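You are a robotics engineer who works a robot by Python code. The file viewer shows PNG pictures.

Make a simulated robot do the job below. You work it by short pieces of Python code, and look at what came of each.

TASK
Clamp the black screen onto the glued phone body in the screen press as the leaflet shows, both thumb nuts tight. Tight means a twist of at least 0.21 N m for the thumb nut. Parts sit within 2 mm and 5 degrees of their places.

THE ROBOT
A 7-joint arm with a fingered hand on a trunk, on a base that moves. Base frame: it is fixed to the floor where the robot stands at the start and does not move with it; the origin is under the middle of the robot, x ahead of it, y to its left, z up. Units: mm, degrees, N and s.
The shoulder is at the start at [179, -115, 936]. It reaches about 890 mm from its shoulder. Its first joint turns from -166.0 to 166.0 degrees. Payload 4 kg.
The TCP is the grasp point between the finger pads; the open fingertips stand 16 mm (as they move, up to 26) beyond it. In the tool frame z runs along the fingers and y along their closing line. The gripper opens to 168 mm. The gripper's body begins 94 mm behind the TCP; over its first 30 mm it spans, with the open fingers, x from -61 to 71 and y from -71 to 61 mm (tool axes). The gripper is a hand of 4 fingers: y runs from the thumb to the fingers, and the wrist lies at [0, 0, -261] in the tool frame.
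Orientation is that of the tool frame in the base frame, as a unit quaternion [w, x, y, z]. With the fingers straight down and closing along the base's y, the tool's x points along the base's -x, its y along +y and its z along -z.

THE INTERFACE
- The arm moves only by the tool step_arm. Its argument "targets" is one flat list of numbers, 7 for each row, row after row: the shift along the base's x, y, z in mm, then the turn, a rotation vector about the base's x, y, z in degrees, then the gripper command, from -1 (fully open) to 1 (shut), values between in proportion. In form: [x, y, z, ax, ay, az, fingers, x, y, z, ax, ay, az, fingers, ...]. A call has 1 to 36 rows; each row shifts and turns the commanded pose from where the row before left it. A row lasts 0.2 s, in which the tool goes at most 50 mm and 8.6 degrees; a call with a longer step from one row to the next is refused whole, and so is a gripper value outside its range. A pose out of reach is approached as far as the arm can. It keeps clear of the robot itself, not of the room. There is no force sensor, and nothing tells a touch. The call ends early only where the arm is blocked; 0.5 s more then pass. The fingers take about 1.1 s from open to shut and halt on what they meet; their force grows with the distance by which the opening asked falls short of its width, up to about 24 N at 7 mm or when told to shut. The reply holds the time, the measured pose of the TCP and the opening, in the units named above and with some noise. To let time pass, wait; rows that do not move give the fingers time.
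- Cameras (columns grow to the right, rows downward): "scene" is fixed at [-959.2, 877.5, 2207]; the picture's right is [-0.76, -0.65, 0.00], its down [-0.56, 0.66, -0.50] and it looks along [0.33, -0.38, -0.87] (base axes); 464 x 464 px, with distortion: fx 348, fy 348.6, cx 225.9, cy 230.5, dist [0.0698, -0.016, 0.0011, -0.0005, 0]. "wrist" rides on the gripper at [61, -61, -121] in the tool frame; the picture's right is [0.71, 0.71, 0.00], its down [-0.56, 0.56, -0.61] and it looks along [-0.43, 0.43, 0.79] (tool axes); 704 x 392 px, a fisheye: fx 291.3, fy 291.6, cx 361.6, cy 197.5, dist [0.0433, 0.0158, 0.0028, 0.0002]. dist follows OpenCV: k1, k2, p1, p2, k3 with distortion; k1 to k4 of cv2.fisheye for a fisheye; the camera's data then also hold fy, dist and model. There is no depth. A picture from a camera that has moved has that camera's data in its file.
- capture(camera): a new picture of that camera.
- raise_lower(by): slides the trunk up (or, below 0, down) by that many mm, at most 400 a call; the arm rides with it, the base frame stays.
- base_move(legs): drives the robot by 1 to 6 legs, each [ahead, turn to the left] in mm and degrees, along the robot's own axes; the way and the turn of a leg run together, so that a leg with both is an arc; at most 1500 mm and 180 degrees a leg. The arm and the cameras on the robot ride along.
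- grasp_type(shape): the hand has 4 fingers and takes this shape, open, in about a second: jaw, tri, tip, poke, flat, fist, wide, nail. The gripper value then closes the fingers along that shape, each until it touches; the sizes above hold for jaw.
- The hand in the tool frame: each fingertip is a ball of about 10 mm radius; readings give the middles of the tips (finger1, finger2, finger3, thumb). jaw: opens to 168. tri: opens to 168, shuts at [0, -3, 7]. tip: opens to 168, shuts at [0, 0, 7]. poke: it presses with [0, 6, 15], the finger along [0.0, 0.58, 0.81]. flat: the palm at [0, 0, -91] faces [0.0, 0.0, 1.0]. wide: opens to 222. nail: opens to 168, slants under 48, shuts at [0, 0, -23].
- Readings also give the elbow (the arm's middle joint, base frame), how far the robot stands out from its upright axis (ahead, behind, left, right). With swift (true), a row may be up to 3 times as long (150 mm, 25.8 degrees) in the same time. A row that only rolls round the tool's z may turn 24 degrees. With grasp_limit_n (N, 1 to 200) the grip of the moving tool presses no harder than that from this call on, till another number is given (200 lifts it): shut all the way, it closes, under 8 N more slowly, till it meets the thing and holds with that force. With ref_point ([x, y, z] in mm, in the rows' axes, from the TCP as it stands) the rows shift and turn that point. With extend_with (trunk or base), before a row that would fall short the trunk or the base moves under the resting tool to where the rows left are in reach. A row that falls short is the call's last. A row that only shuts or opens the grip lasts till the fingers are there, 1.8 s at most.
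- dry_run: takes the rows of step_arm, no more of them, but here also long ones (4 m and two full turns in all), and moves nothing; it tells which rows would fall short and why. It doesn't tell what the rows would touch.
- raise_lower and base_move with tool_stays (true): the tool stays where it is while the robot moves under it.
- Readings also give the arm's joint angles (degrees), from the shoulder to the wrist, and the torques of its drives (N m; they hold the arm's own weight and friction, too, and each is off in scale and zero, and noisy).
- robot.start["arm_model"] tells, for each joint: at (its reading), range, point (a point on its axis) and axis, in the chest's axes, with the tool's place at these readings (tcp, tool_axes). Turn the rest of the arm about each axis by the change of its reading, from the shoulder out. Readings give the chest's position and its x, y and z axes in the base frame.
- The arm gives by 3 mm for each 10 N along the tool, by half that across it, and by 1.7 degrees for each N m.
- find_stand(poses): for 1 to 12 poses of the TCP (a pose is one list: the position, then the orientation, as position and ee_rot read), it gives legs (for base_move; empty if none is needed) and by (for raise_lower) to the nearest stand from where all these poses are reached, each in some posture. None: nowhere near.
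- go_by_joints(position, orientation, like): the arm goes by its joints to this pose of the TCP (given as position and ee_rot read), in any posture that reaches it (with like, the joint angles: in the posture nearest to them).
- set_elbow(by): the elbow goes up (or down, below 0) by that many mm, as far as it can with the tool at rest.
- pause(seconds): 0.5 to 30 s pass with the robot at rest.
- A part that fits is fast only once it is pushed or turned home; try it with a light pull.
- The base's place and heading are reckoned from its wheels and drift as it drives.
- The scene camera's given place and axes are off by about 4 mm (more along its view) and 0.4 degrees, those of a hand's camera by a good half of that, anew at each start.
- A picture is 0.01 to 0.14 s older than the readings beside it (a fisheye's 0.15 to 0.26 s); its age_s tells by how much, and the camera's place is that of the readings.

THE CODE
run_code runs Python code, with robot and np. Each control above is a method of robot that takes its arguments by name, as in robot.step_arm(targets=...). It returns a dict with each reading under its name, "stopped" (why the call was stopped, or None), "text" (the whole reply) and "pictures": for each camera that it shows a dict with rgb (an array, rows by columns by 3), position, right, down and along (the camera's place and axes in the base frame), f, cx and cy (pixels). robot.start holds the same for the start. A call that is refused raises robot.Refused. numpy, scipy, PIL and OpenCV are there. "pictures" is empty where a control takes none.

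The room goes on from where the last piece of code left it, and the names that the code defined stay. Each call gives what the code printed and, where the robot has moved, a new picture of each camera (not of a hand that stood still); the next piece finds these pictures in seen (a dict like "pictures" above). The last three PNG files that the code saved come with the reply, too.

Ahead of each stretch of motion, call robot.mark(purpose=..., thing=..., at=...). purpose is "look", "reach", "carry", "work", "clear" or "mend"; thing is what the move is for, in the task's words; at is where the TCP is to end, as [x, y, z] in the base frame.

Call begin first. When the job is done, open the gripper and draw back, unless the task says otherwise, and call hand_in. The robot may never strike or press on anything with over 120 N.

Request:
begin()

```text
The code runs in /workdir/runs/start0.
time: 0.0
position: [382.3, 61.0, 1074.9]
ee_rot: [0.001, -0.001, 1.0, 0.0]
width: 167.8
shape: jaw
fingertips: [[92.8, -0.5, 7.3], [0.3, 93.3, 7.1], [-93.1, -0.4, 7.2], [0.1, -93.0, 6.6]]
joint angles: [44.0, -84.9, -11.1, 97.1, -0.1, 94.0, -49.0]
joint torques: [-0.06, 0.61, -6.74, -8.56, 0.05, -0.06, -0.02]
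elbow: [165.6, -124.4, 1279.1]
trunk travel left (down, up): [-500.0, 90.0]
robot x, y, heading: [0.6, 1.4, 0.2]
stands out: [487.0, 255.0, 267.0, 267.0]
chest position: [0.0, -0.5, 1015.6]
chest axes: [[1.0, 0.0, 0.0], [0.0, 1.0, 0.0], [0.0, 0.0, 1.0]]
at 0 s; pictures: scene, wrist
```

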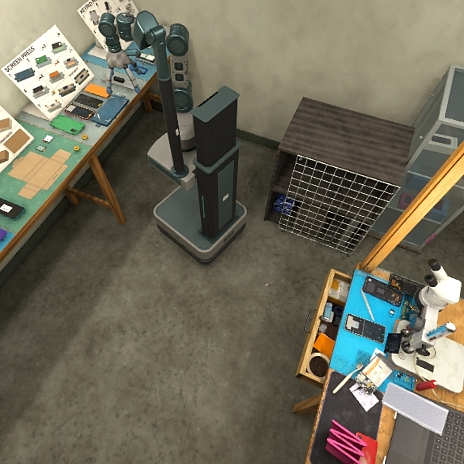

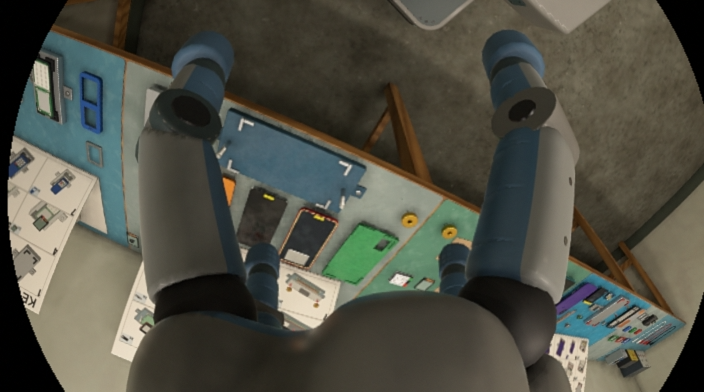

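```python
import numpy as np, cv2
from PIL import Image
print(robot.start.keys())
for k,v in robot.start.items():
    if k not in('pictures','text'): print(k,v)
P=robot.start['pictures']
for c in P:
    print(c,{k:v for k,v in P[c].items() if k!='rgb'})
im=Image.fromarray(P['scene']['rgb']).crop((0,0,180,200)).resize((1080,1200),Image.LANCZOS); im.save('a.png')
im=Image.fromarray(P['wrist']['rgb']).crop((130,60,500,360)).resize((1480,1200),Image.LANCZOS); im.save('b.png')
```

```text
dict_keys(['stopped', 'text', 'time', 'position', 'ee_rot', 'width', 'shape', 'fingertips', 'joint angles', 'joint torques', 'elbow', 'trunk travel left (down, up)', 'robot x, y, heading', 'stands out', 'chest position', 'chest axes', 'pictures', 'arm_model'])
stopped None
time 0.0
position [382.3, 61.0, 1074.9]
ee_rot [0.001, -0.001, 1.0, 0.0]
width 167.8
shape jaw
fingertips [[92.8, -0.5, 7.3], [0.3, 93.3, 7.1], [-93.1, -0.4, 7.2], [0.1, -93.0, 6.6]]
joint angles [44.0, -84.9, -11.1, 97.1, -0.1, 94.0, -49.0]
joint torques [-0.06, 0.61, -6.74, -8.56, 0.05, -0.06, -0.02]
elbow [165.6, -124.4, 1279.1]
trunk travel left (down, up) [-500.0, 90.0]
robot x, y, heading [0.6, 1.4, 0.2]
stands out [487.0, 255.0, 267.0, 267.0]
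chest position [0.0, -0.5, 1015.6]
chest axes [[1.0, 0.0, 0.0], [0.0, 1.0, 0.0], [0.0, 0.0, 1.0]]
arm_model {'at': [44.04, -84.93, -11.06, 97.11, -0.12, 93.96, -48.99], 'range': [[-164.0, 164.0], [-135.0, 135.0], [-84.0, 118.0], [2.0, 147.0], [-84.0, 84.0], [-115.0, 115.0], [-172.0, 172.0]], 'point': [[60.0, 0.0, -159.7], [179.3, -115.4, -79.7], [179.3, -115.4, 0.1], [168.0, -125.3, 264.4], [325.6, 11.3, 314.8], [382.0, 60.3, 320.0], [382.0, 60.3, 250.0]], 'axis': [[0.0, 0.0, -1.0], [0.0, 0.0, -1.0], [-0.6546, 0.7559, 0.0], [-0.6546, 0.7559, 0.0], [0.0522, 0.0452, -0.9976], [-0.6563, 0.7545, -0.0001], [0.0, -0.0001, -1.0]], 'slides': [False, False, False, False, False, False, False], 'tcp': [382.0, 60.2, 59.2], 'tool_axes': [[-1.0, -0.0001, 0.0], [-0.0001, 1.0, -0.0001], [0.0, -0.0001, -1.0]]}
scene {'position': array([-959.2,  877.5, 2207. ]), 'right': array([-0.7585, -0.6517,  0.    ]), 'down': array([-0.5641,  0.6566, -0.5007]), 'along': array([ 0.3263, -0.3798, -0.8656]), 'f': 348.0, 'cx': 225.9, 'cy': 230.5, 'fy': 348.6, 'dist': array([ 0.0698, -0.016 ,  0.0011, -0.0005,  0.    ]), 'model': 'radial', 'age_s': 0.078}
wrist {'position': array([ 3.2120e+02, -9.0000e-01,  1.1966e+03]), 'right': array([-7.079e-01,  7.063e-01, -1.000e-04]), 'down': array([0.5576, 0.5589, 0.6137]), 'along': array([ 0.4335,  0.4344, -0.7895]), 'f': 291.3, 'cx': 361.6, 'cy': 197.5, 'fy': 291.6, 'dist': array([0.0433, 0.0158, 0.0028, 0.0002]), 'model': 'fisheye', 'age_s': 0.217}
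at 0 s; pictures: a.png, b.png
```

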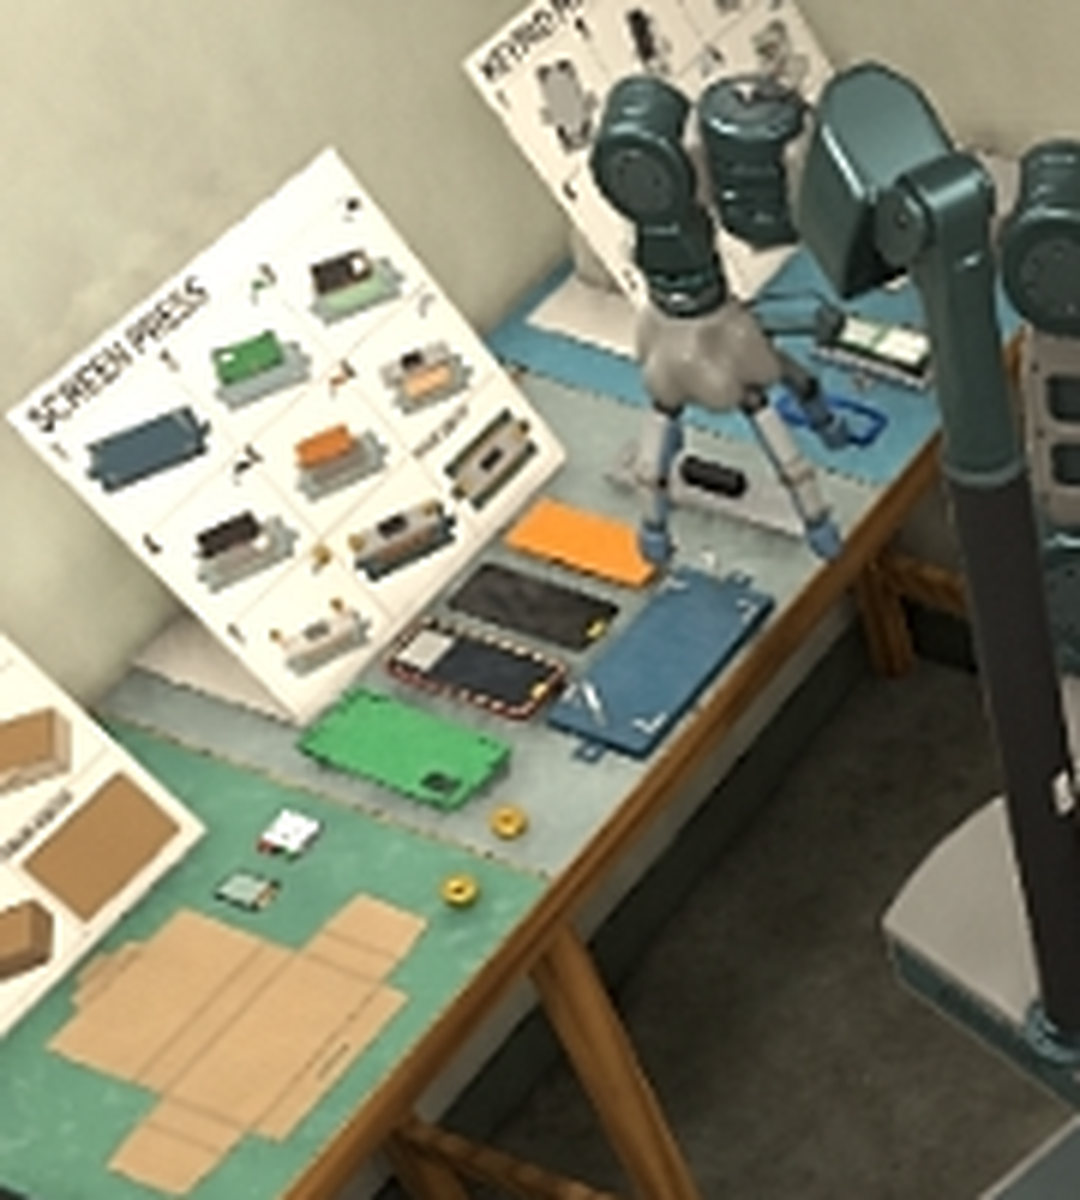

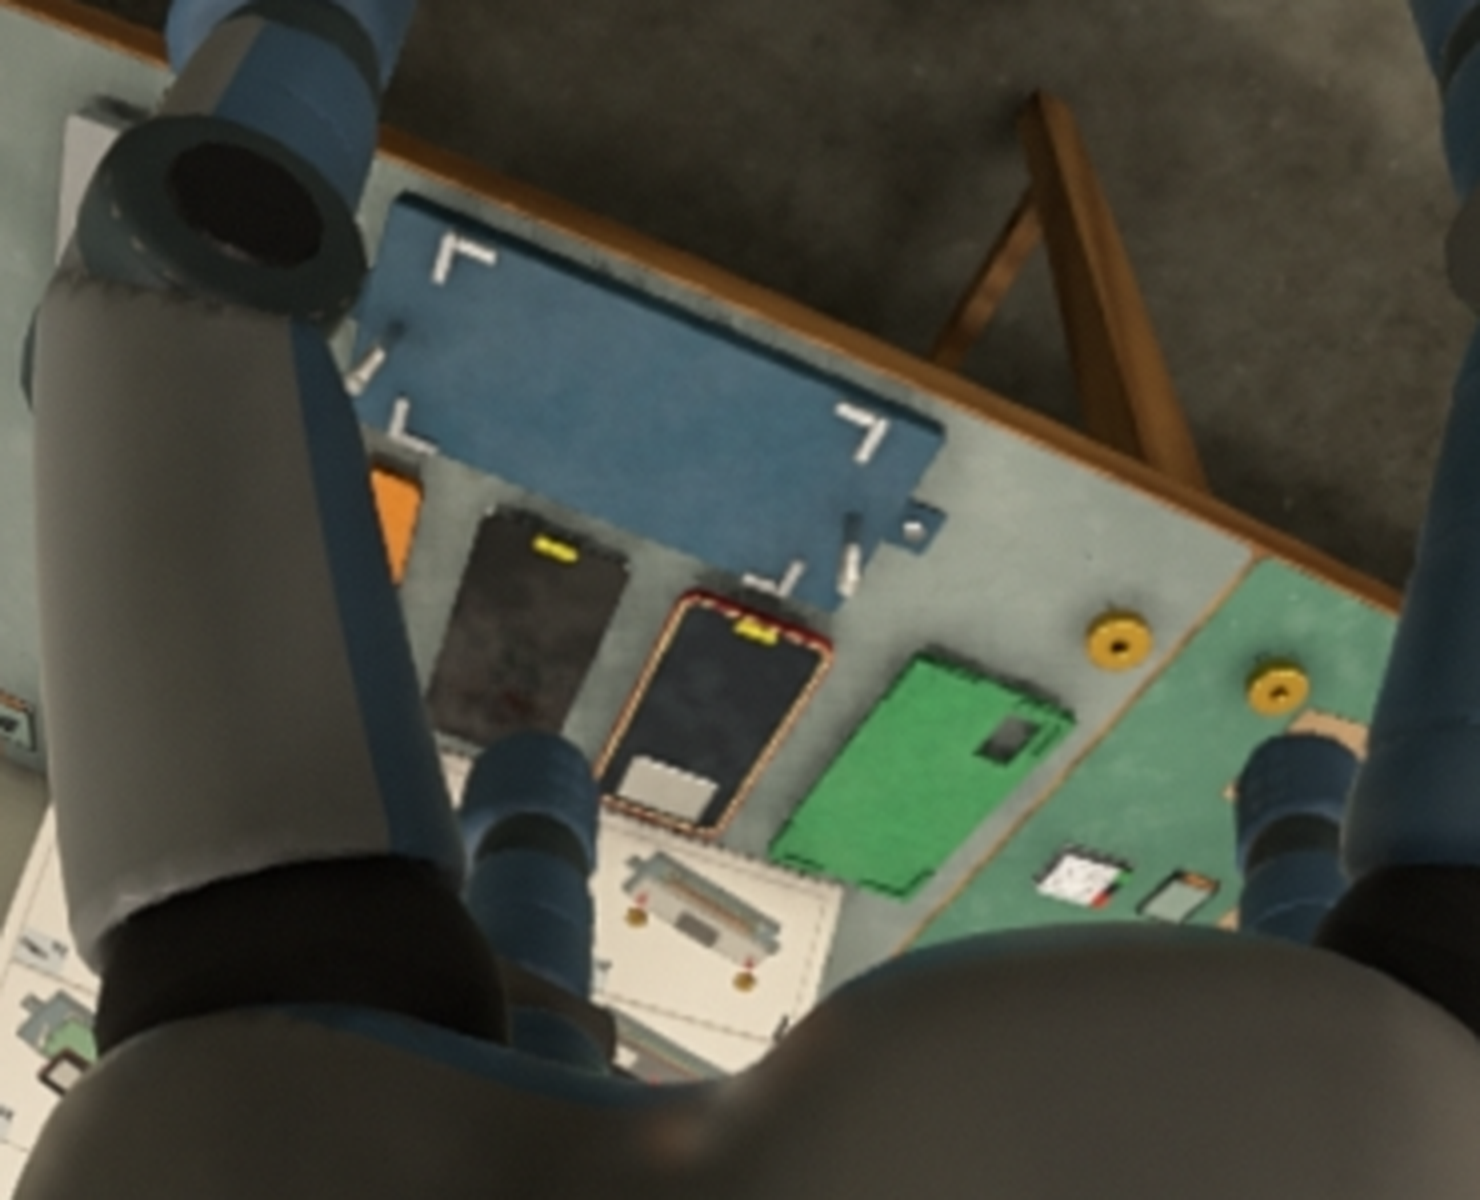

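```python
from scipy.spatial.transform import Rotation as Rot
np.set_printoptions(precision=2,suppress=True,linewidth=150)
def Kof(p): return np.array([[p['f'],0,p['cx']],[0,p.get('fy',p['f']),p['cy']],[0,0,1.]])
def Rof(p):
    R=np.array([p['right'],p['down'],p['along']],float)
    u,s,vt=np.linalg.svd(R); return u@vt
def rays(p,uv):
    uv=np.array(uv,float).reshape(-1,1,2)
    if p['model']=='fisheye':
        x=(uv[:,0,0]-p['cx'])/p['f']; y=(uv[:,0,1]-p['cy'])/p['fy']
        td=np.hypot(x,y); t=td.copy(); k=p['dist']
        for i in range(20):
            f=t*(1+k[0]*t**2+k[1]*t**4+k[2]*t**6+k[3]*t**8)-td
            df=1+3*k[0]*t**2+5*k[1]*t**4+7*k[2]*t**6+9*k[3]*t**8
            t=t-f/df
        s=np.sin(t)/np.maximum(td,1e-9)
        d=np.stack([x*s,y*s,np.cos(t)],1)
    else:
        n=cv2.undistortPoints(uv,Kof(p),np.array(p['dist'])).reshape(-1,2)
        d=np.c_[n,np.ones(len(n))]; d/=np.linalg.norm(d,axis=1)[:,None]
    return d@Rof(p)
def proj(p,X):
    X=np.array(X,float).reshape(-1,3); c=(X-p['position'])@Rof(p).T
    if p['model']=='fisheye':
        r=np.hypot(c[:,0],c[:,1]); t=np.arctan2(r,c[:,2]); k=p['dist']
        td=t*(1+k[0]*t**2+k[1]*t**4+k[2]*t**6+k[3]*t**8)
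        s=td/np.maximum(r,1e-9)
        return np.stack([c[:,0]*s*p['f']+p['cx'],c[:,1]*s*p['fy']+p['cy']],1)
    else:
        x=c[:,0]/c[:,2]; y=c[:,1]/c[:,2]; k1,k2,p1,p2,k3=p['dist']; r2=x*x+y*y
        g=1+k1*r2+k2*r2**2+k3*r2**3
        xd=x*g+2*p1*x*y+p2*(r2+2*x*x); yd=y*g+p1*(r2+2*y*y)+2*p2*x*y
        return np.stack([xd*p['f']+p['cx'],yd*p['fy']+p['cy']],1)
def onz(p,uv,z):
    d=rays(p,uv); o=np.array(p['position']); t=(z-o[2])/d[:,2]; return o+d*t[:,None]
def tri(obs):
    A=np.zeros((3,3)); b=np.zeros(3)
    for p,uv in obs:
        d=rays(p,uv)[0]; M=np.eye(3)-np.outer(d,d); A+=M; b+=M@p['position']
    X=np.linalg.solve(A,b)
    return X,[np.round(proj(p,X)[0]-np.array(uv),1) for p,uv in obs]
S0=P['scene'];W0=P['wrist']
sc=lambda u,v:((u+.5)/6-.5,(v+.5)/6-.5)
wr=lambda u,v:(130+(u+.5)/4-.5,60+(v+.5)/4-.5)
for n,a,b in [('nut1',(508,820),(1119,643)),('nut2',(460,888),(1279,691)),('scr tab',(597,628),(556,548)),('body tab',(540,689),(756,630)),('hole',(440,781),(1008,741)),('white',(290,830),(1082,877)),('base corner',(643,750),(945,432)),('base c2',(772,598),(398,203))]:
    print(n,*tri([(S0,sc(*a)),(W0,wr(*b))]))
```

```text
nut1 [517.83 316.74 810.64] [array([1.6, 1. ]), array([-1.2,  4.6])]
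nut2 [481.36 396.05 813.11] [array([1.6, 1. ]), array([-1.2,  4.5])]
scr tab [660.34 101.92 804.77] [array([1.3, 1. ]), array([-1.4,  4.3])]
body tab [628.26 193.29 810.88] [array([1.3, 1. ]), array([-1.4,  4.2])]
hole [597.96 327.97 811.85] [array([1.6, 1.3]), array([-1.5,  4.6])]
white [651.77 450.26 805.28] [array([1.8, 1.5]), array([-1.6,  4.3])]
base corner [494.77 180.21 812.34] [array([1.7, 0.8]), array([-1. ,  5.8])]
base c2 [561.8  -34.88 813.48] [array([1.4, 0.4]), array([0. , 5.2])]
at 0 s; pictures: none, as the robot has not moved
```

```python
def ortho(p,z,x0,x1,y0,y1,s=2,grid=50,img=None):
    # image: up = +x, left = +y
    H=int((x1-x0)*s);W=int((y1-y0)*s)
    xs=x1-(np.arange(H)+.5)/s; ys=y1-(np.arange(W)+.5)/s
    X=np.stack([np.repeat(xs,W),np.tile(ys,H),np.full(H*W,z)],1)
    uv=proj(p,X).reshape(H,W,2).astype(np.float32)
    o=cv2.remap(np.ascontiguousarray(p['rgb'] if img is None else img),uv[...,0],uv[...,1],cv2.INTER_CUBIC)
    if grid:
        for x in np.arange(np.ceil(x0/grid)*grid,x1,grid):
            r=int((x1-x)*s); cv2.line(o,(0,r),(12,r),(255,0,0),1); cv2.putText(o,str(int(x)),(14,r+4),0,0.45,(255,0,0),1)
            for y in np.arange(np.ceil(y0/grid)*grid,y1,grid):
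                cv2.drawMarker(o,(int((y1-y)*s),r),(255,0,0),cv2.MARKER_CROSS,6,1)
        for y in np.arange(np.ceil(y0/grid)*grid,y1,grid):
            c=int((y1-y)*s); cv2.line(o,(c,0),(c,12),(255,0,0),1); cv2.putText(o,str(int(y)),(c-12,26),0,0.45,(255,0,0),1)
    return o
def save(o,n): Image.fromarray(o).save(n)
ims=[robot.capture(camera='scene')['pictures']['scene']['rgb'].astype(float) for i in range(8)]
Savg=np.mean(ims,0).astype(np.uint8)
save(ortho(S0,805,400,1000,-300,500,1.6,img=Savg),'a.png')
save(ortho(W0,805,400,1000,-300,500,1.6),'b.png')
im=Image.fromarray(Savg).crop((0,20,100,125)).resize((1200,1260),Image.BICUBIC); im.save('c.png')
```

```text
at 0 s; pictures: a.png, b.png, c.png
```

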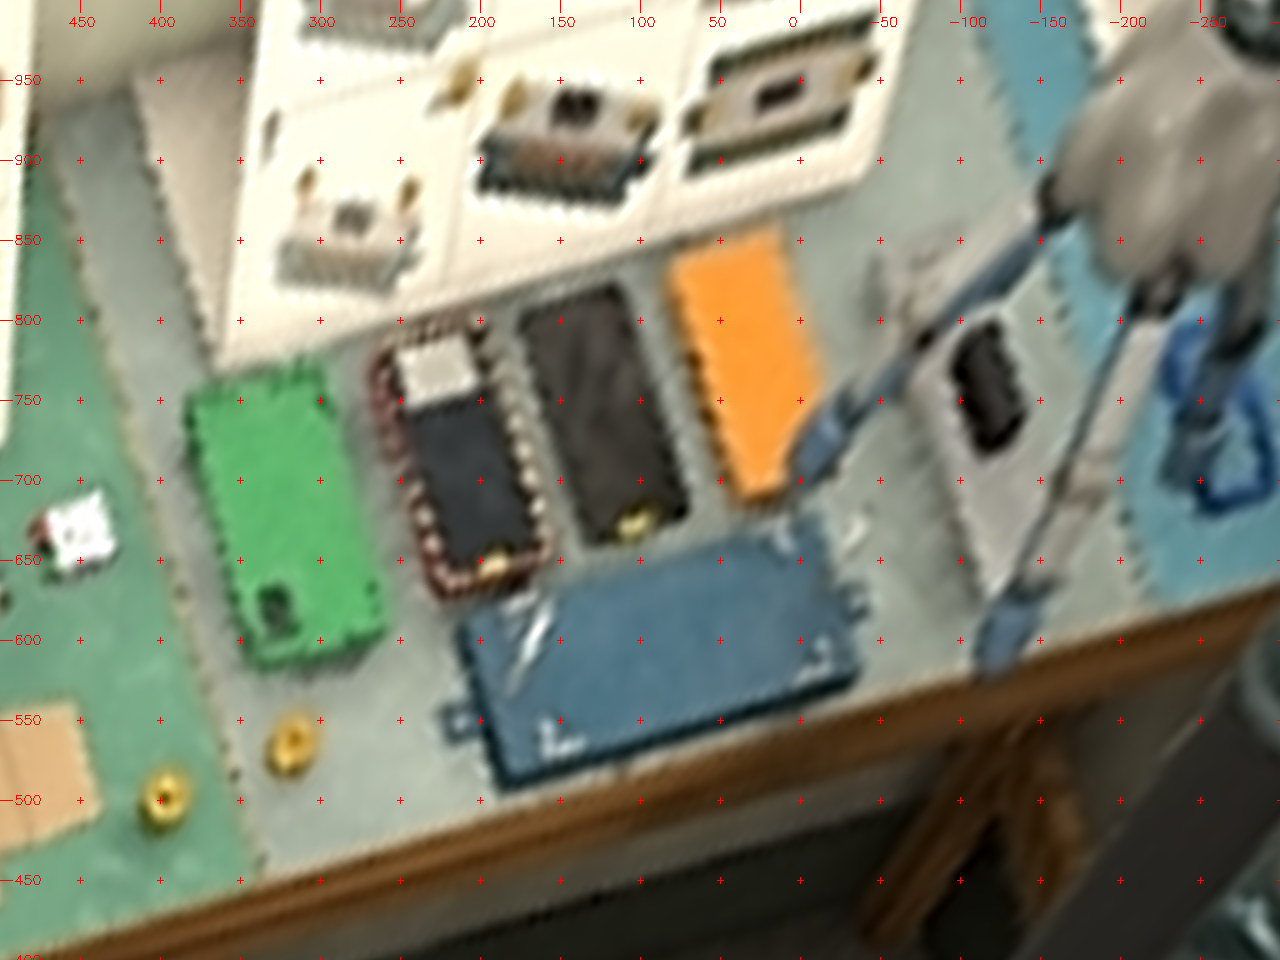

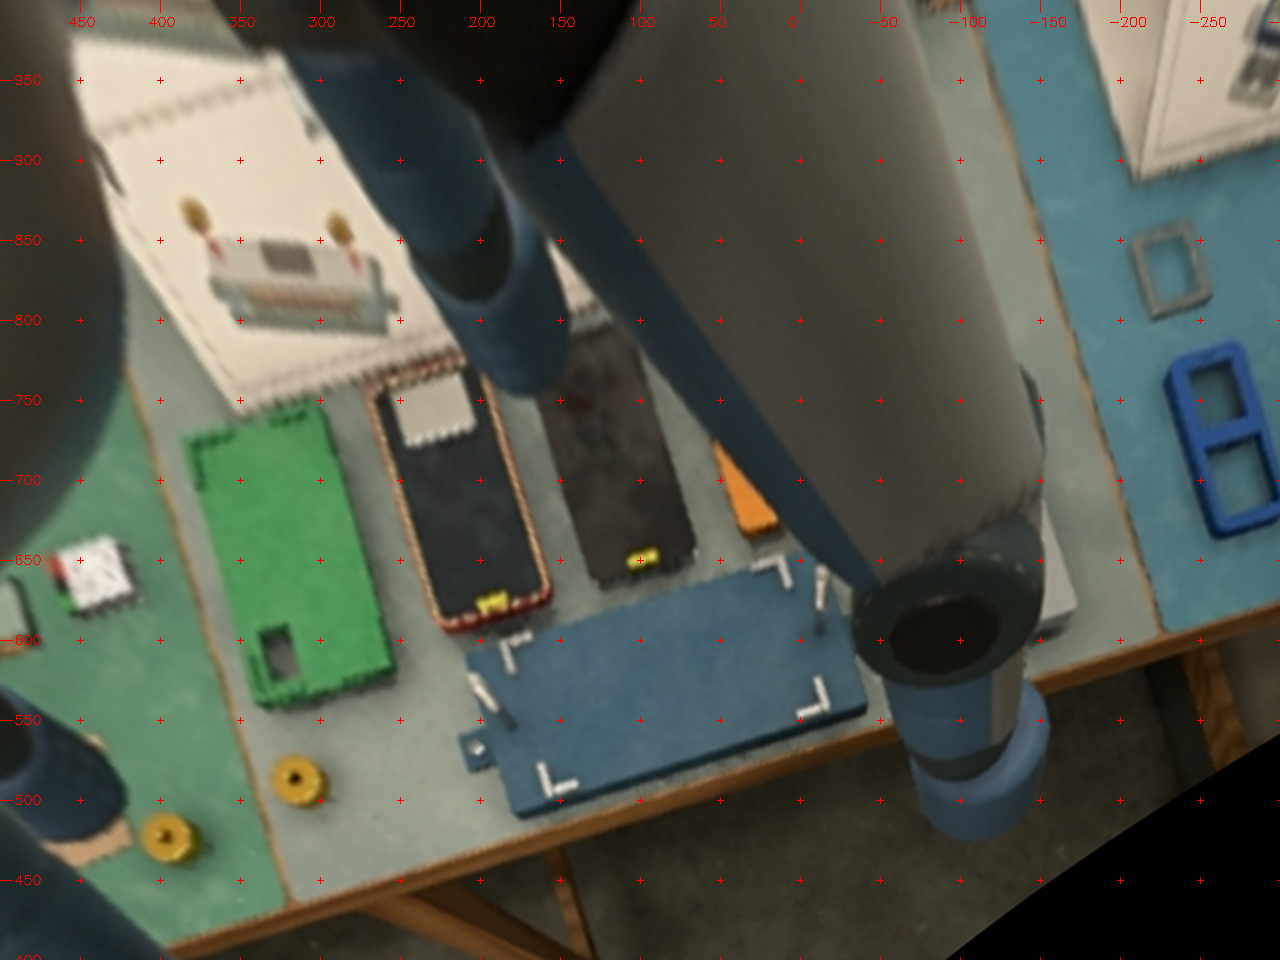

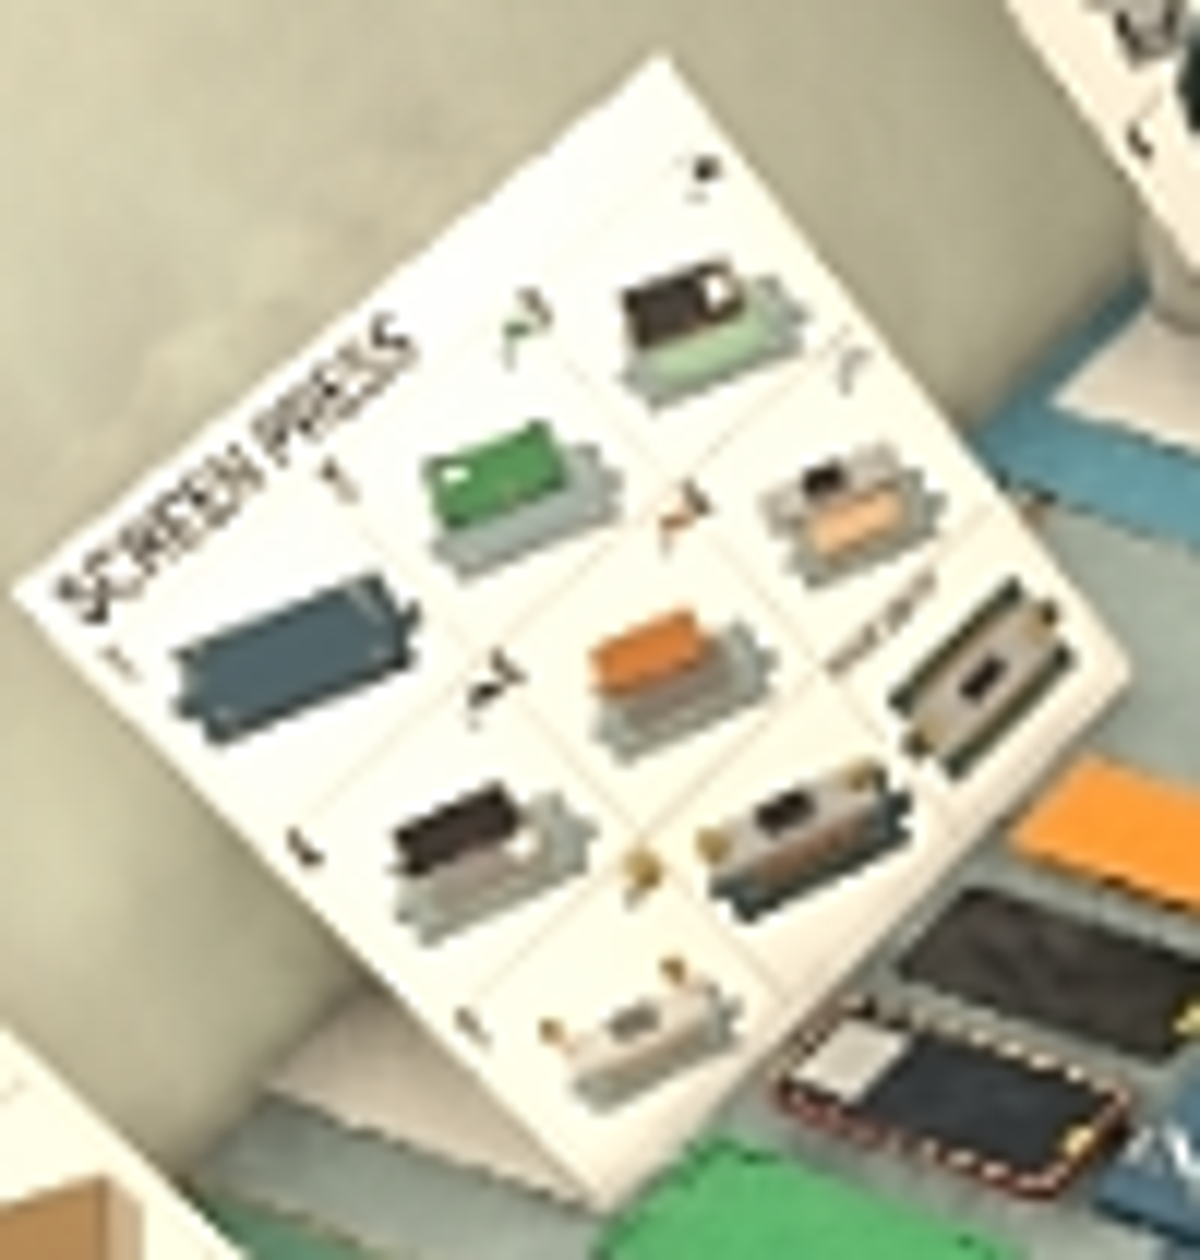

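```python
from scipy.optimize import least_squares
cc=lambda u,v:((u+.5)/12-.5,20+(v+.5)/12-.5)
uvL=np.array([cc(10,592),cc(663,52),cc(1135,670),cc(597,1215)])
def leaf(p):
    x,y,z,a,t,w,h=p
    u=np.array([np.cos(a),np.sin(a),0]);v=np.array([-np.sin(a),np.cos(a),0]);up=u*np.sin(t)+np.array([0,0,np.cos(t)])
    BL=np.array([x,y,z]);return np.array([BL+up*h,BL+up*h-v*w,BL-v*w,BL])
for z in (805,820):
    r=least_squares(lambda p:np.r_[(proj(S0,leaf(p))-uvL).ravel(),(p[2]-z)],[760,360,805,.3,.4,400,350])
    print(r.x,np.degrees(r.x[3:5]),r.fun); print(leaf(r.x))
print(tri([(S0,cc(597,1215)),(W0,wr(840,885))]))
def Rdown(yaw): return Rot.from_euler('z',yaw,degrees=True)*Rot.from_quat([0,1,0,0])
def q_of(R): q=R.as_quat(); return [q[3],q[0],q[1],q[2]]
def R_of(q): return Rot.from_quat([q[1],q[2],q[3],q[0]])
poses=[[650,318,810]+q_of(Rdown(17)),[690,215,810]+q_of(Rdown(17)),[720,120,810]+q_of(Rdown(17)),[750,30,810]+q_of(Rdown(17)),[720,-115,830]+q_of(Rdown(17)),[720,-115,930]+q_of(Rdown(17)),[750,30,900]+q_of(Rdown(17)),[570,85,830]+q_of(Rdown(-73)),[480,396,810]+q_of(Rdown(17))]
print(robot.find_stand(poses=poses)['text'])
```

```text
[769.81 366.36 805.     0.29   0.49 424.97 302.45] [16.44 28.03] [-0.13  0.13  0.12 -0.1  -0.12  0.12  0.13 -0.16  0.  ]
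[[ 906.14  406.59 1071.96]
 [1026.43   -1.   1071.96]
 [ 890.1   -41.23  805.  ]
 [ 769.81  366.36  805.  ]]
[751.31 371.83 820.     0.29   0.49 420.42 299.21] [16.44 28.03] [-0.13  0.13  0.12 -0.1  -0.12  0.12  0.13 -0.16 -0.  ]
[[ 886.19  411.63 1084.11]
 [1005.18    8.4  1084.11]
 [ 870.31  -31.4   820.  ]
 [ 751.31  371.83  820.  ]]
(array([766.23, 365.67, 794.41]), [array([1.5, 1.6]), array([-1.7,  3.9])])
legs: [[0.0, 26.6], [167.7, 0.0], [0.0, -26.6]]
by: 0.0
at 0 s; pictures: scene, wrist
```

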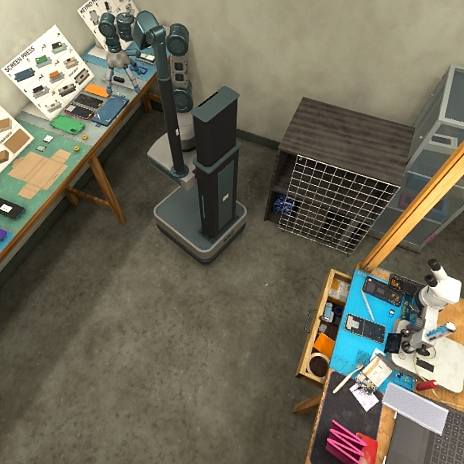

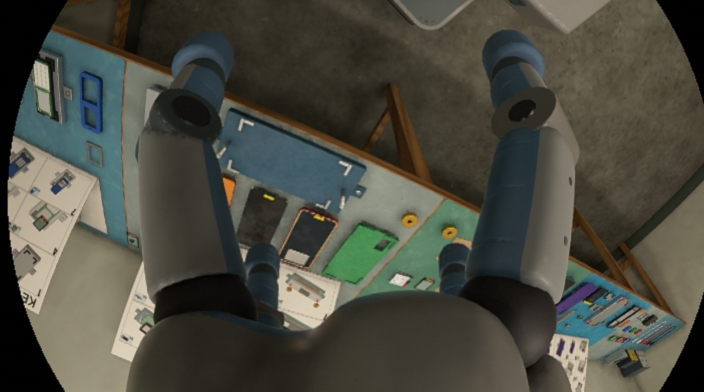

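```python
st=robot.start
def rows_to(p0,R0,p1,R1,g=-1):
    return list(np.array(p1,float)-p0)+list((R1*R0.inv()).as_rotvec(degrees=True))+[g]
p0=np.array(st['position']);R0=R_of(st['ee_rot'])
for ps in poses:
    print(ps[:3],robot.dry_run(targets=rows_to(p0,R0,ps[:3],R_of(ps[3:])))['text'])
print('foot',onz(W0,[(391,86)],0),onz(S0,[(122,222)],0), onz(S0,[(150,112)],0))
print('base corner',onz(W0,[(432,28)],200),onz(W0,[(563,32)],850))
save(np.array(Image.fromarray(Savg).crop((50,60,270,280)).resize((1100,1100),Image.BICUBIC)),'a.png')
```

```text
[650, 318, 810] every row is in reach
fingertips at the last pose, as now bent (base frame): [[561.0, 290.0, 803.0], [623.0, 406.0, 803.0], [739.0, 344.0, 803.0], [677.0, 228.0, 803.0]]
[690, 215, 810] every row is in reach
fingertips at the last pose, as now bent (base frame): [[601.0, 187.0, 803.0], [663.0, 303.0, 803.0], [779.0, 241.0, 803.0], [717.0, 125.0, 803.0]]
[720, 120, 810] every row is in reach
fingertips at the last pose, as now bent (base frame): [[631.0, 92.0, 803.0], [693.0, 208.0, 803.0], [809.0, 146.0, 803.0], [747.0, 30.0, 803.0]]
[750, 30, 810] every row is in reach
fingertips at the last pose, as now bent (base frame): [[661.0, 2.0, 803.0], [723.0, 118.0, 803.0], [839.0, 56.0, 803.0], [777.0, -60.0, 803.0]]
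[720, -115, 830] every row is in reach
fingertips at the last pose, as now bent (base frame): [[631.0, -143.0, 823.0], [693.0, -27.0, 823.0], [809.0, -89.0, 823.0], [747.0, -205.0, 823.0]]
[720, -115, 930] every row is in reach
fingertips at the last pose, as now bent (base frame): [[631.0, -143.0, 923.0], [693.0, -27.0, 923.0], [809.0, -89.0, 923.0], [747.0, -205.0, 923.0]]
[750, 30, 900] every row is in reach
fingertips at the last pose, as now bent (base frame): [[661.0, 2.0, 893.0], [723.0, 118.0, 893.0], [839.0, 56.0, 893.0], [777.0, -60.0, 893.0]]
[570, 85, 830] every row is in reach
fingertips at the last pose, as now bent (base frame): [[543.0, 173.0, 823.0], [659.0, 111.0, 823.0], [597.0, -5.0, 823.0], [481.0, 57.0, 823.0]]
[480, 396, 810] every row is in reach
fingertips at the last pose, as now bent (base frame): [[391.0, 368.0, 803.0], [453.0, 484.0, 803.0], [569.0, 422.0, 803.0], [507.0, 306.0, 803.0]]
foot [[477.66 328.75   0.  ]] [[501.98 353.99   0.  ]] [[1193.53 -579.55    0.  ]]
base corner [[216.34 216.74 200.  ]] [[150.73 182.36 850.  ]]
at 0 s; pictures: scene, wrist, a.png
```

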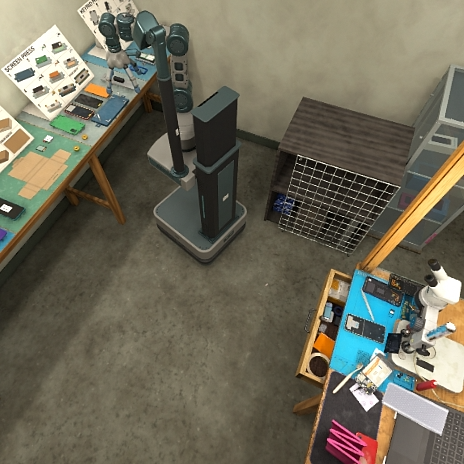

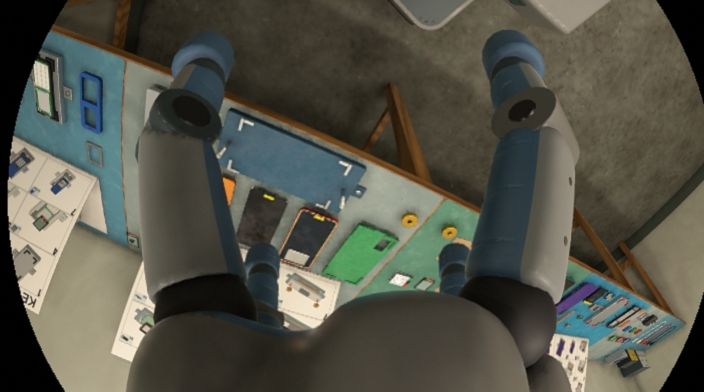

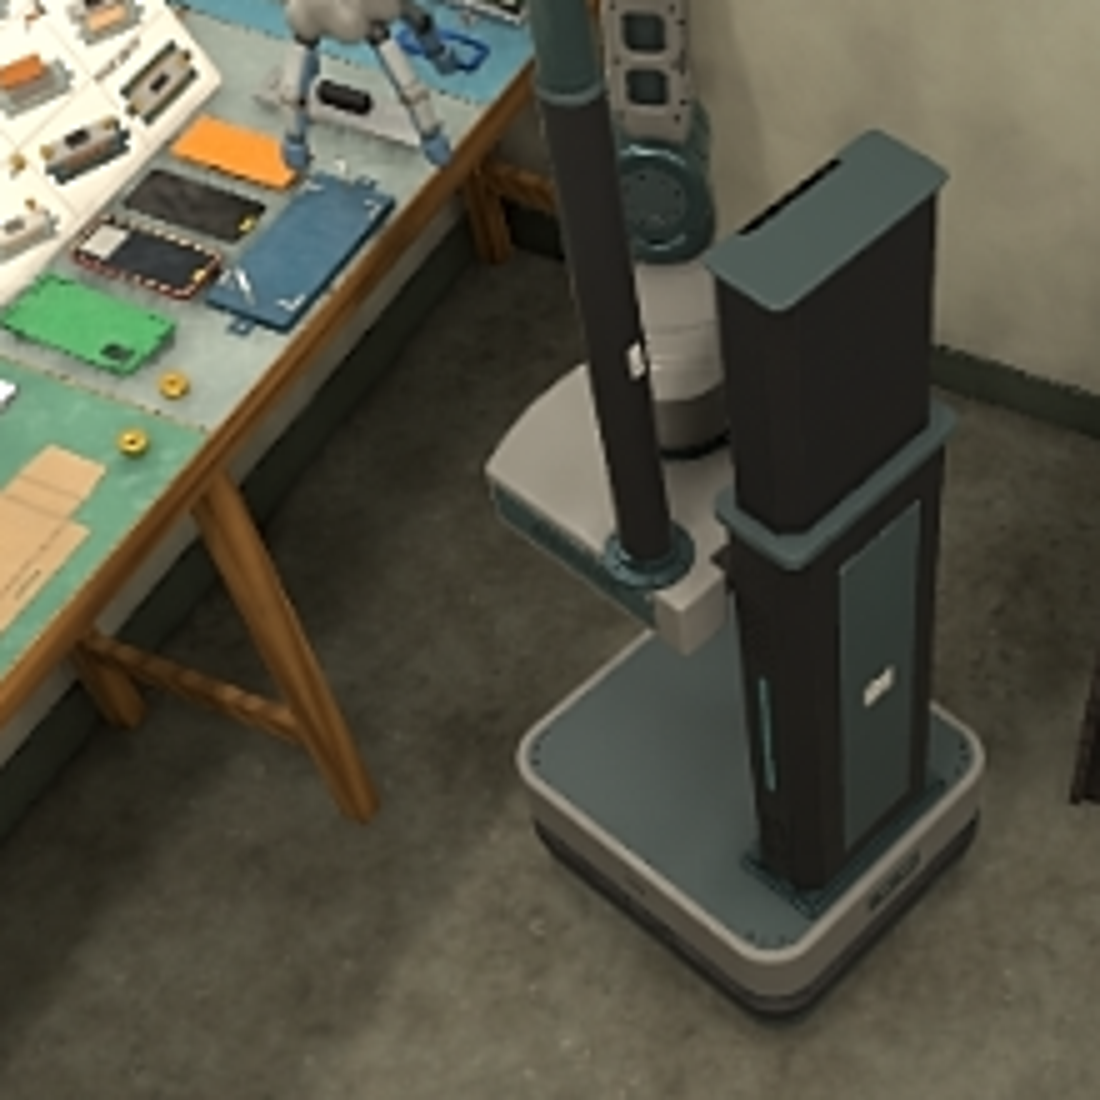

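```python
Rt0=R_of(st['ee_rot']); 
CAMR=(Rof(W0)@Rt0.as_matrix())   # rows: cam axes in tool frame
CAMP=np.array([61,-61,-121.])
def simcam(p,R):
    d=dict(W0); M=CAMR@R.as_matrix().T
    d['right'],d['down'],d['along']=M; d['position']=np.array(p)+R.apply(CAMP); return d
a=np.radians(16.4); U=np.array([np.cos(a),np.sin(a),0]); V=np.array([-np.sin(a),np.cos(a),0]); Z=np.array([0,0,1.])
LF=leaf([755,365,805,a,np.radians(28),420,297])
def preview(p,R):
    c=simcam(p,R); im=W0['rgb'].copy()//2
    def poly(X,col):
        X=np.array(X,float); pts=np.concatenate([np.linspace(X[i],X[(i+1)%len(X)],10) for i in range(len(X))])
        cv2.polylines(im,[proj(c,pts).astype(np.int32)],True,col,1)
    poly(LF,(255,255,255))
    for cx,cy,col in [(650,318,(0,255,0)),(690,215,(255,0,0)),(720,120,(150,150,150)),(750,30,(255,150,0)),(720,-115,(200,200,255))]:
        C=np.array([cx,cy,805.]); poly([C+U*80*i+V*38*j for i,j in[(1,1),(1,-1),(-1,-1),(-1,1)]],col)
    C=np.array([570,85,805.]); poly([C+U*50*i+V*115*j for i,j in[(1,1),(1,-1),(-1,-1),(-1,1)]],(0,100,255))
    return im
def tilt(yaw,t,az):
    ax=np.array([np.sin(np.radians(az)),-np.cos(np.radians(az)),0]); return Rot.from_rotvec(ax*t,degrees=True)*Rdown(yaw)
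c1=[([640,130,1060],tilt(-28,36,17)),([620,90,1050],tilt(-15,34,30)),([600,120,1040],tilt(-25,38,17)),([620,60,1030],tilt(-10,36,30))]
ims=[preview(*c) for c in c1]
save(np.vstack([np.hstack(ims[:2]),np.hstack(ims[2:])]),'a.png')
for p,R in c1: print(robot.dry_run(targets=rows_to(p0,R0,p,R))['text'])
```

```text
every row is in reach
fingertips at the last pose, as now bent (base frame): [[573.0, 178.0, 1016.0], [675.0, 209.0, 1093.0], [714.0, 83.0, 1093.0], [612.0, 52.0, 1016.0]]
every row is in reach
fingertips at the last pose, as now bent (base frame): [[543.0, 121.0, 1008.0], [638.0, 175.0, 1081.0], [703.0, 61.0, 1081.0], [609.0, 7.0, 1008.0]]
every row is in reach
fingertips at the last pose, as now bent (base frame): [[533.0, 164.0, 992.0], [631.0, 201.0, 1073.0], [674.0, 77.0, 1077.0], [577.0, 40.0, 996.0]]
every row is in reach
fingertips at the last pose, as now bent (base frame): [[543.0, 84.0, 983.0], [630.0, 147.0, 1060.0], [703.0, 38.0, 1066.0], [617.0, -25.0, 989.0]]
at 0 s; pictures: scene, wrist, a.png
```

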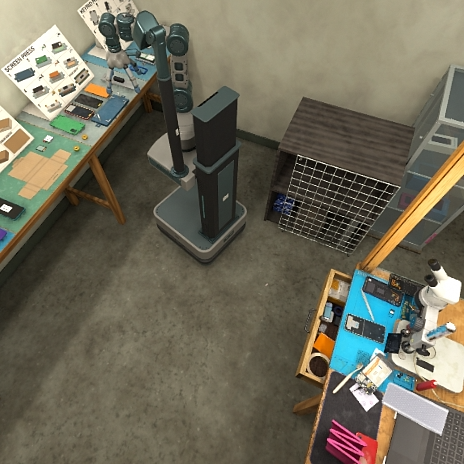

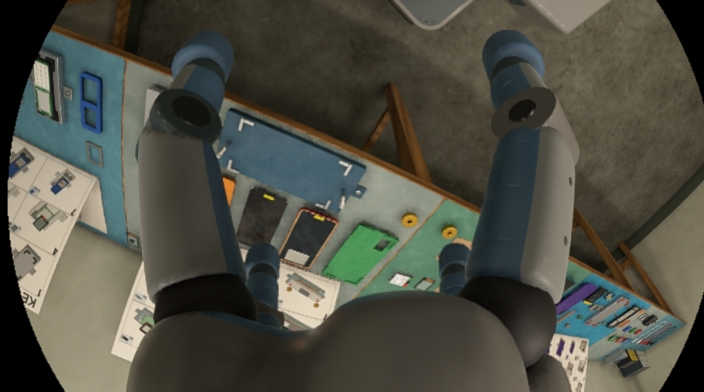

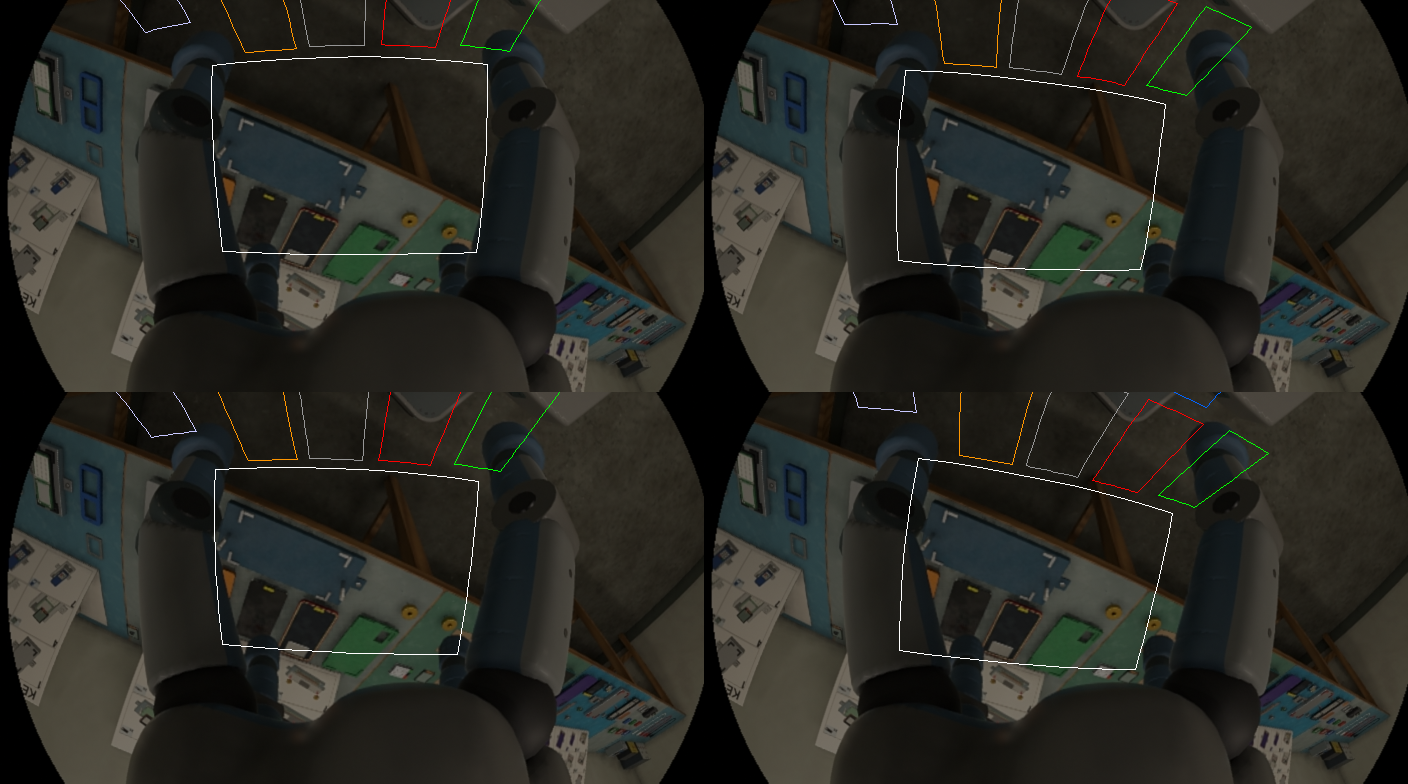

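```python
from scipy.spatial.transform import Slerp
class C: pass
C.p=np.array([382.1,60.7,1075.0]); C.R=Rdown(0); C.g=-1.0
LOG=[]; PICS={}
def plan(wps,step=40,ang=7.5,p=None,R=None,g=None):
    # wps: list of (p,R,g[,step]); straight pieces
    p=C.p.copy() if p is None else p; R=C.R if R is None else R; g=C.g if g is None else g; rows=[]
    for w in wps:
        p1=p if w[0] is None else np.array(w[0],float); R1=R if w[1] is None else w[1]; g1=g if w[2] is None else w[2]
        s=w[3] if len(w)>3 else step
        rv=(R1*R.inv()).as_rotvec(degrees=True)
        n=int(max(1,np.ceil(np.linalg.norm(p1-p)/s-1e-6),np.ceil(np.linalg.norm(rv)/(w[4] if len(w)>4 else ang)-1e-6)))
        for i in range(n): rows.append(list((p1-p)/n)+list(rv/n)+[float(np.clip(g+(g1-g)*(i+1)/n,-1,1))])
        p,R,g=p1,R1,g1
    return rows,p,R,g
def show(r):
    R=R_of(r['ee_rot']); 
    print('t',r['time'],'pos',r['position'],'cmd',C.p,'dRot',(R*C.R.inv()).as_rotvec(degrees=True),'w',r['width'],'stopped',r['stopped'])
    print('  tips',r['fingertips'],'\n  q',r['joint angles'],'tau',r['joint torques'],'chest',r['chest position'])
def send(rows,**kw):
    r=robot.step_arm(targets=[float(x) for row in rows for x in row],**kw); LOG.append(r); C.last=r; return r
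def go(wps,step=40,ang=7.5,quiet=False,**kw):
    rows,p,R,g=plan(wps,step,ang)
    r=send(rows,**kw); C.p,C.R,C.g=p,R,g
    if not quiet: show(r)
    if r['stopped']: print(r['text'])
    return r
def snap(name,n=4):
    ps=[robot.capture(camera='wrist') for i in range(n)]
    p=dict(ps[-1]['pictures']['wrist'])
    p['rgb']=np.mean([q['pictures']['wrist']['rgb'].astype(float) for q in ps],0).round().astype(np.uint8)
    for k in('position','right','down','along'): p[k]=np.mean([q['pictures']['wrist'][k] for q in ps],0)
    PICS[name]=p; return p
PICS['start']=snap('start',6)
robot.mark(purpose='look',thing='leaflet',at=[600,115,1035])
r=go([([600,115,1035],tilt(-24,34,17),-1)])
L1=snap('leaf',6)
print(L1['position'])
im=Image.fromarray(L1['rgb']).crop((200,50,510,300)).rotate(180).resize((1550,1250),Image.BICUBIC); im.save('a.png')
```

```text
t 2.7 pos [599.2, 114.6, 1035.3] cmd [ 600.  115. 1035.] dRot [0.06 0.29 0.15] w 167.8 stopped None
  tips [[92.8, -0.5, 7.3], [0.3, 93.3, 7.1], [-93.1, -0.4, 7.2], [0.1, -93.0, 6.6]] 
  q [-8.2, -1.3, -17.8, 119.8, -6.2, 44.3, -51.0] tau [0.32, -0.22, -6.53, -9.15, 0.11, -0.85, -0.06] chest [0.1, -0.2, 1015.1]
[ 469.7   69.2 1087.4]
at 3 s; pictures: scene, wrist, a.png
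```

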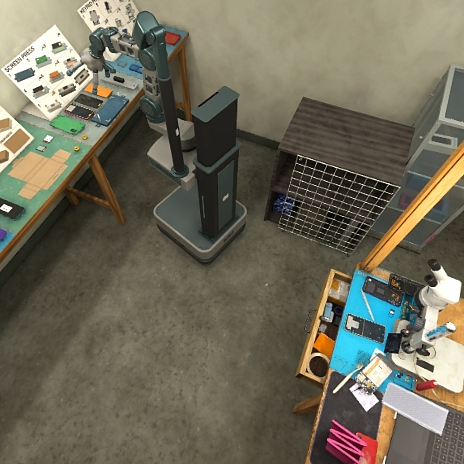

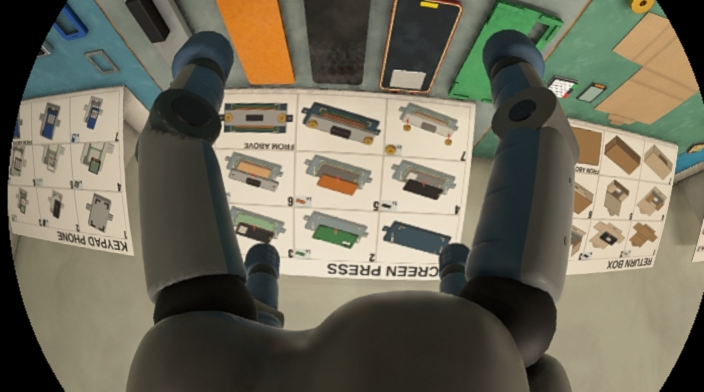

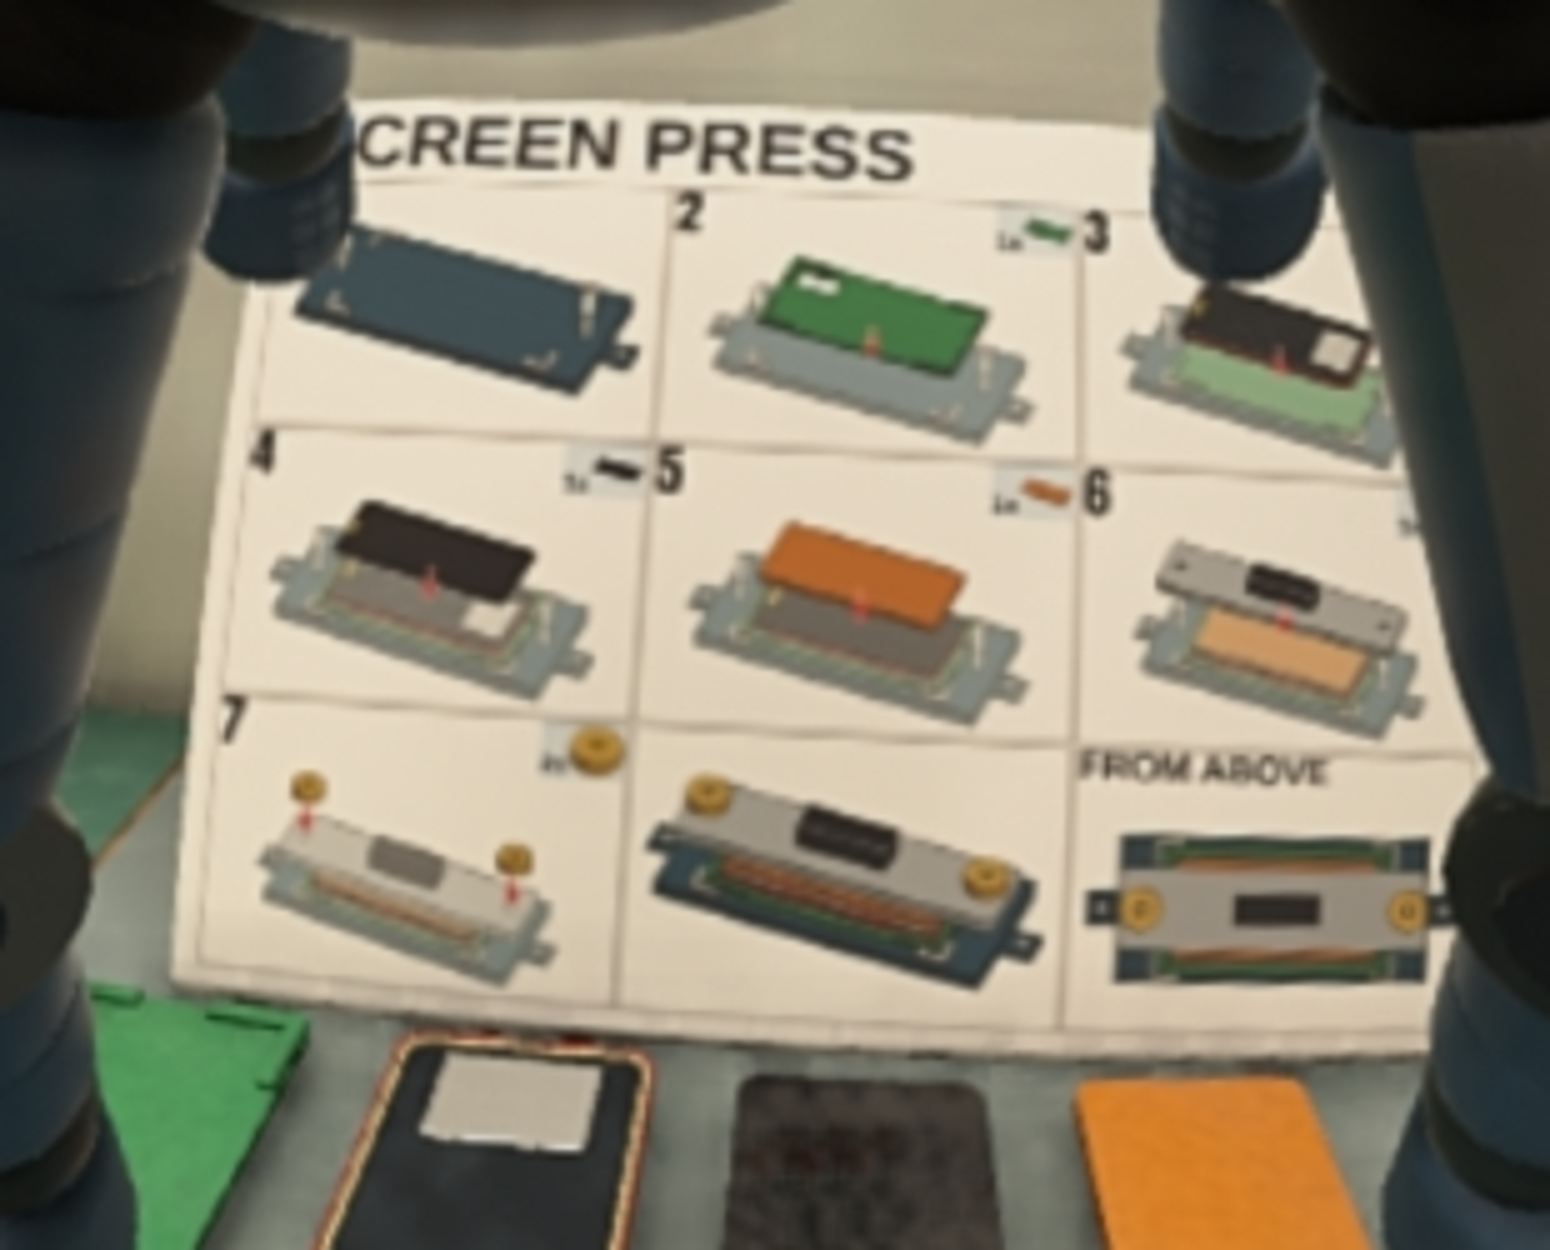

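```python
def crop(p,box,s,name=None,rot=False,marks=None):
    x0,y0,x1,y1=box
    im=cv2.resize(np.ascontiguousarray(p['rgb'][y0:y1,x0:x1]),None,fx=s,fy=s,interpolation=cv2.INTER_CUBIC)
    st_=10 if s>=5 else 20
    for x in range((x0//st_+1)*st_,x1,st_):
        c=int((x-x0+.5)*s); cv2.line(im,(c,0),(c,8),(255,0,255),1); cv2.putText(im,str(x),(c-12,20),0,0.4,(255,0,255),1)
    for y in range((y0//st_+1)*st_,y1,st_):
        c=int((y-y0+.5)*s); cv2.line(im,(0,c),(8,c),(255,0,255),1); cv2.putText(im,str(y),(10,c+4),0,0.4,(255,0,255),1)
    if marks is not None:
        for m in marks:
            m=np.array(m).reshape(-1,2); q=((m-[x0,y0]+.5)*s-.5)
            if len(q)==1: cv2.drawMarker(im,tuple(q[0].round().astype(int)),(0,255,255),cv2.MARKER_CROSS,10,1)
            else: cv2.polylines(im,[(q*16).round().astype(np.int32)],False,(0,255,255),1,cv2.LINE_AA,4)
    if name: save(im,name)
    return im
crop(L1,(110,0,380,125),6,'a.png'); crop(L1,(370,0,670,125),5,'b.png'); crop(PICS['start'],(205,95,470,300),6,'c.png')
```

```text
at 3 s; pictures: a.png, b.png, c.png
```

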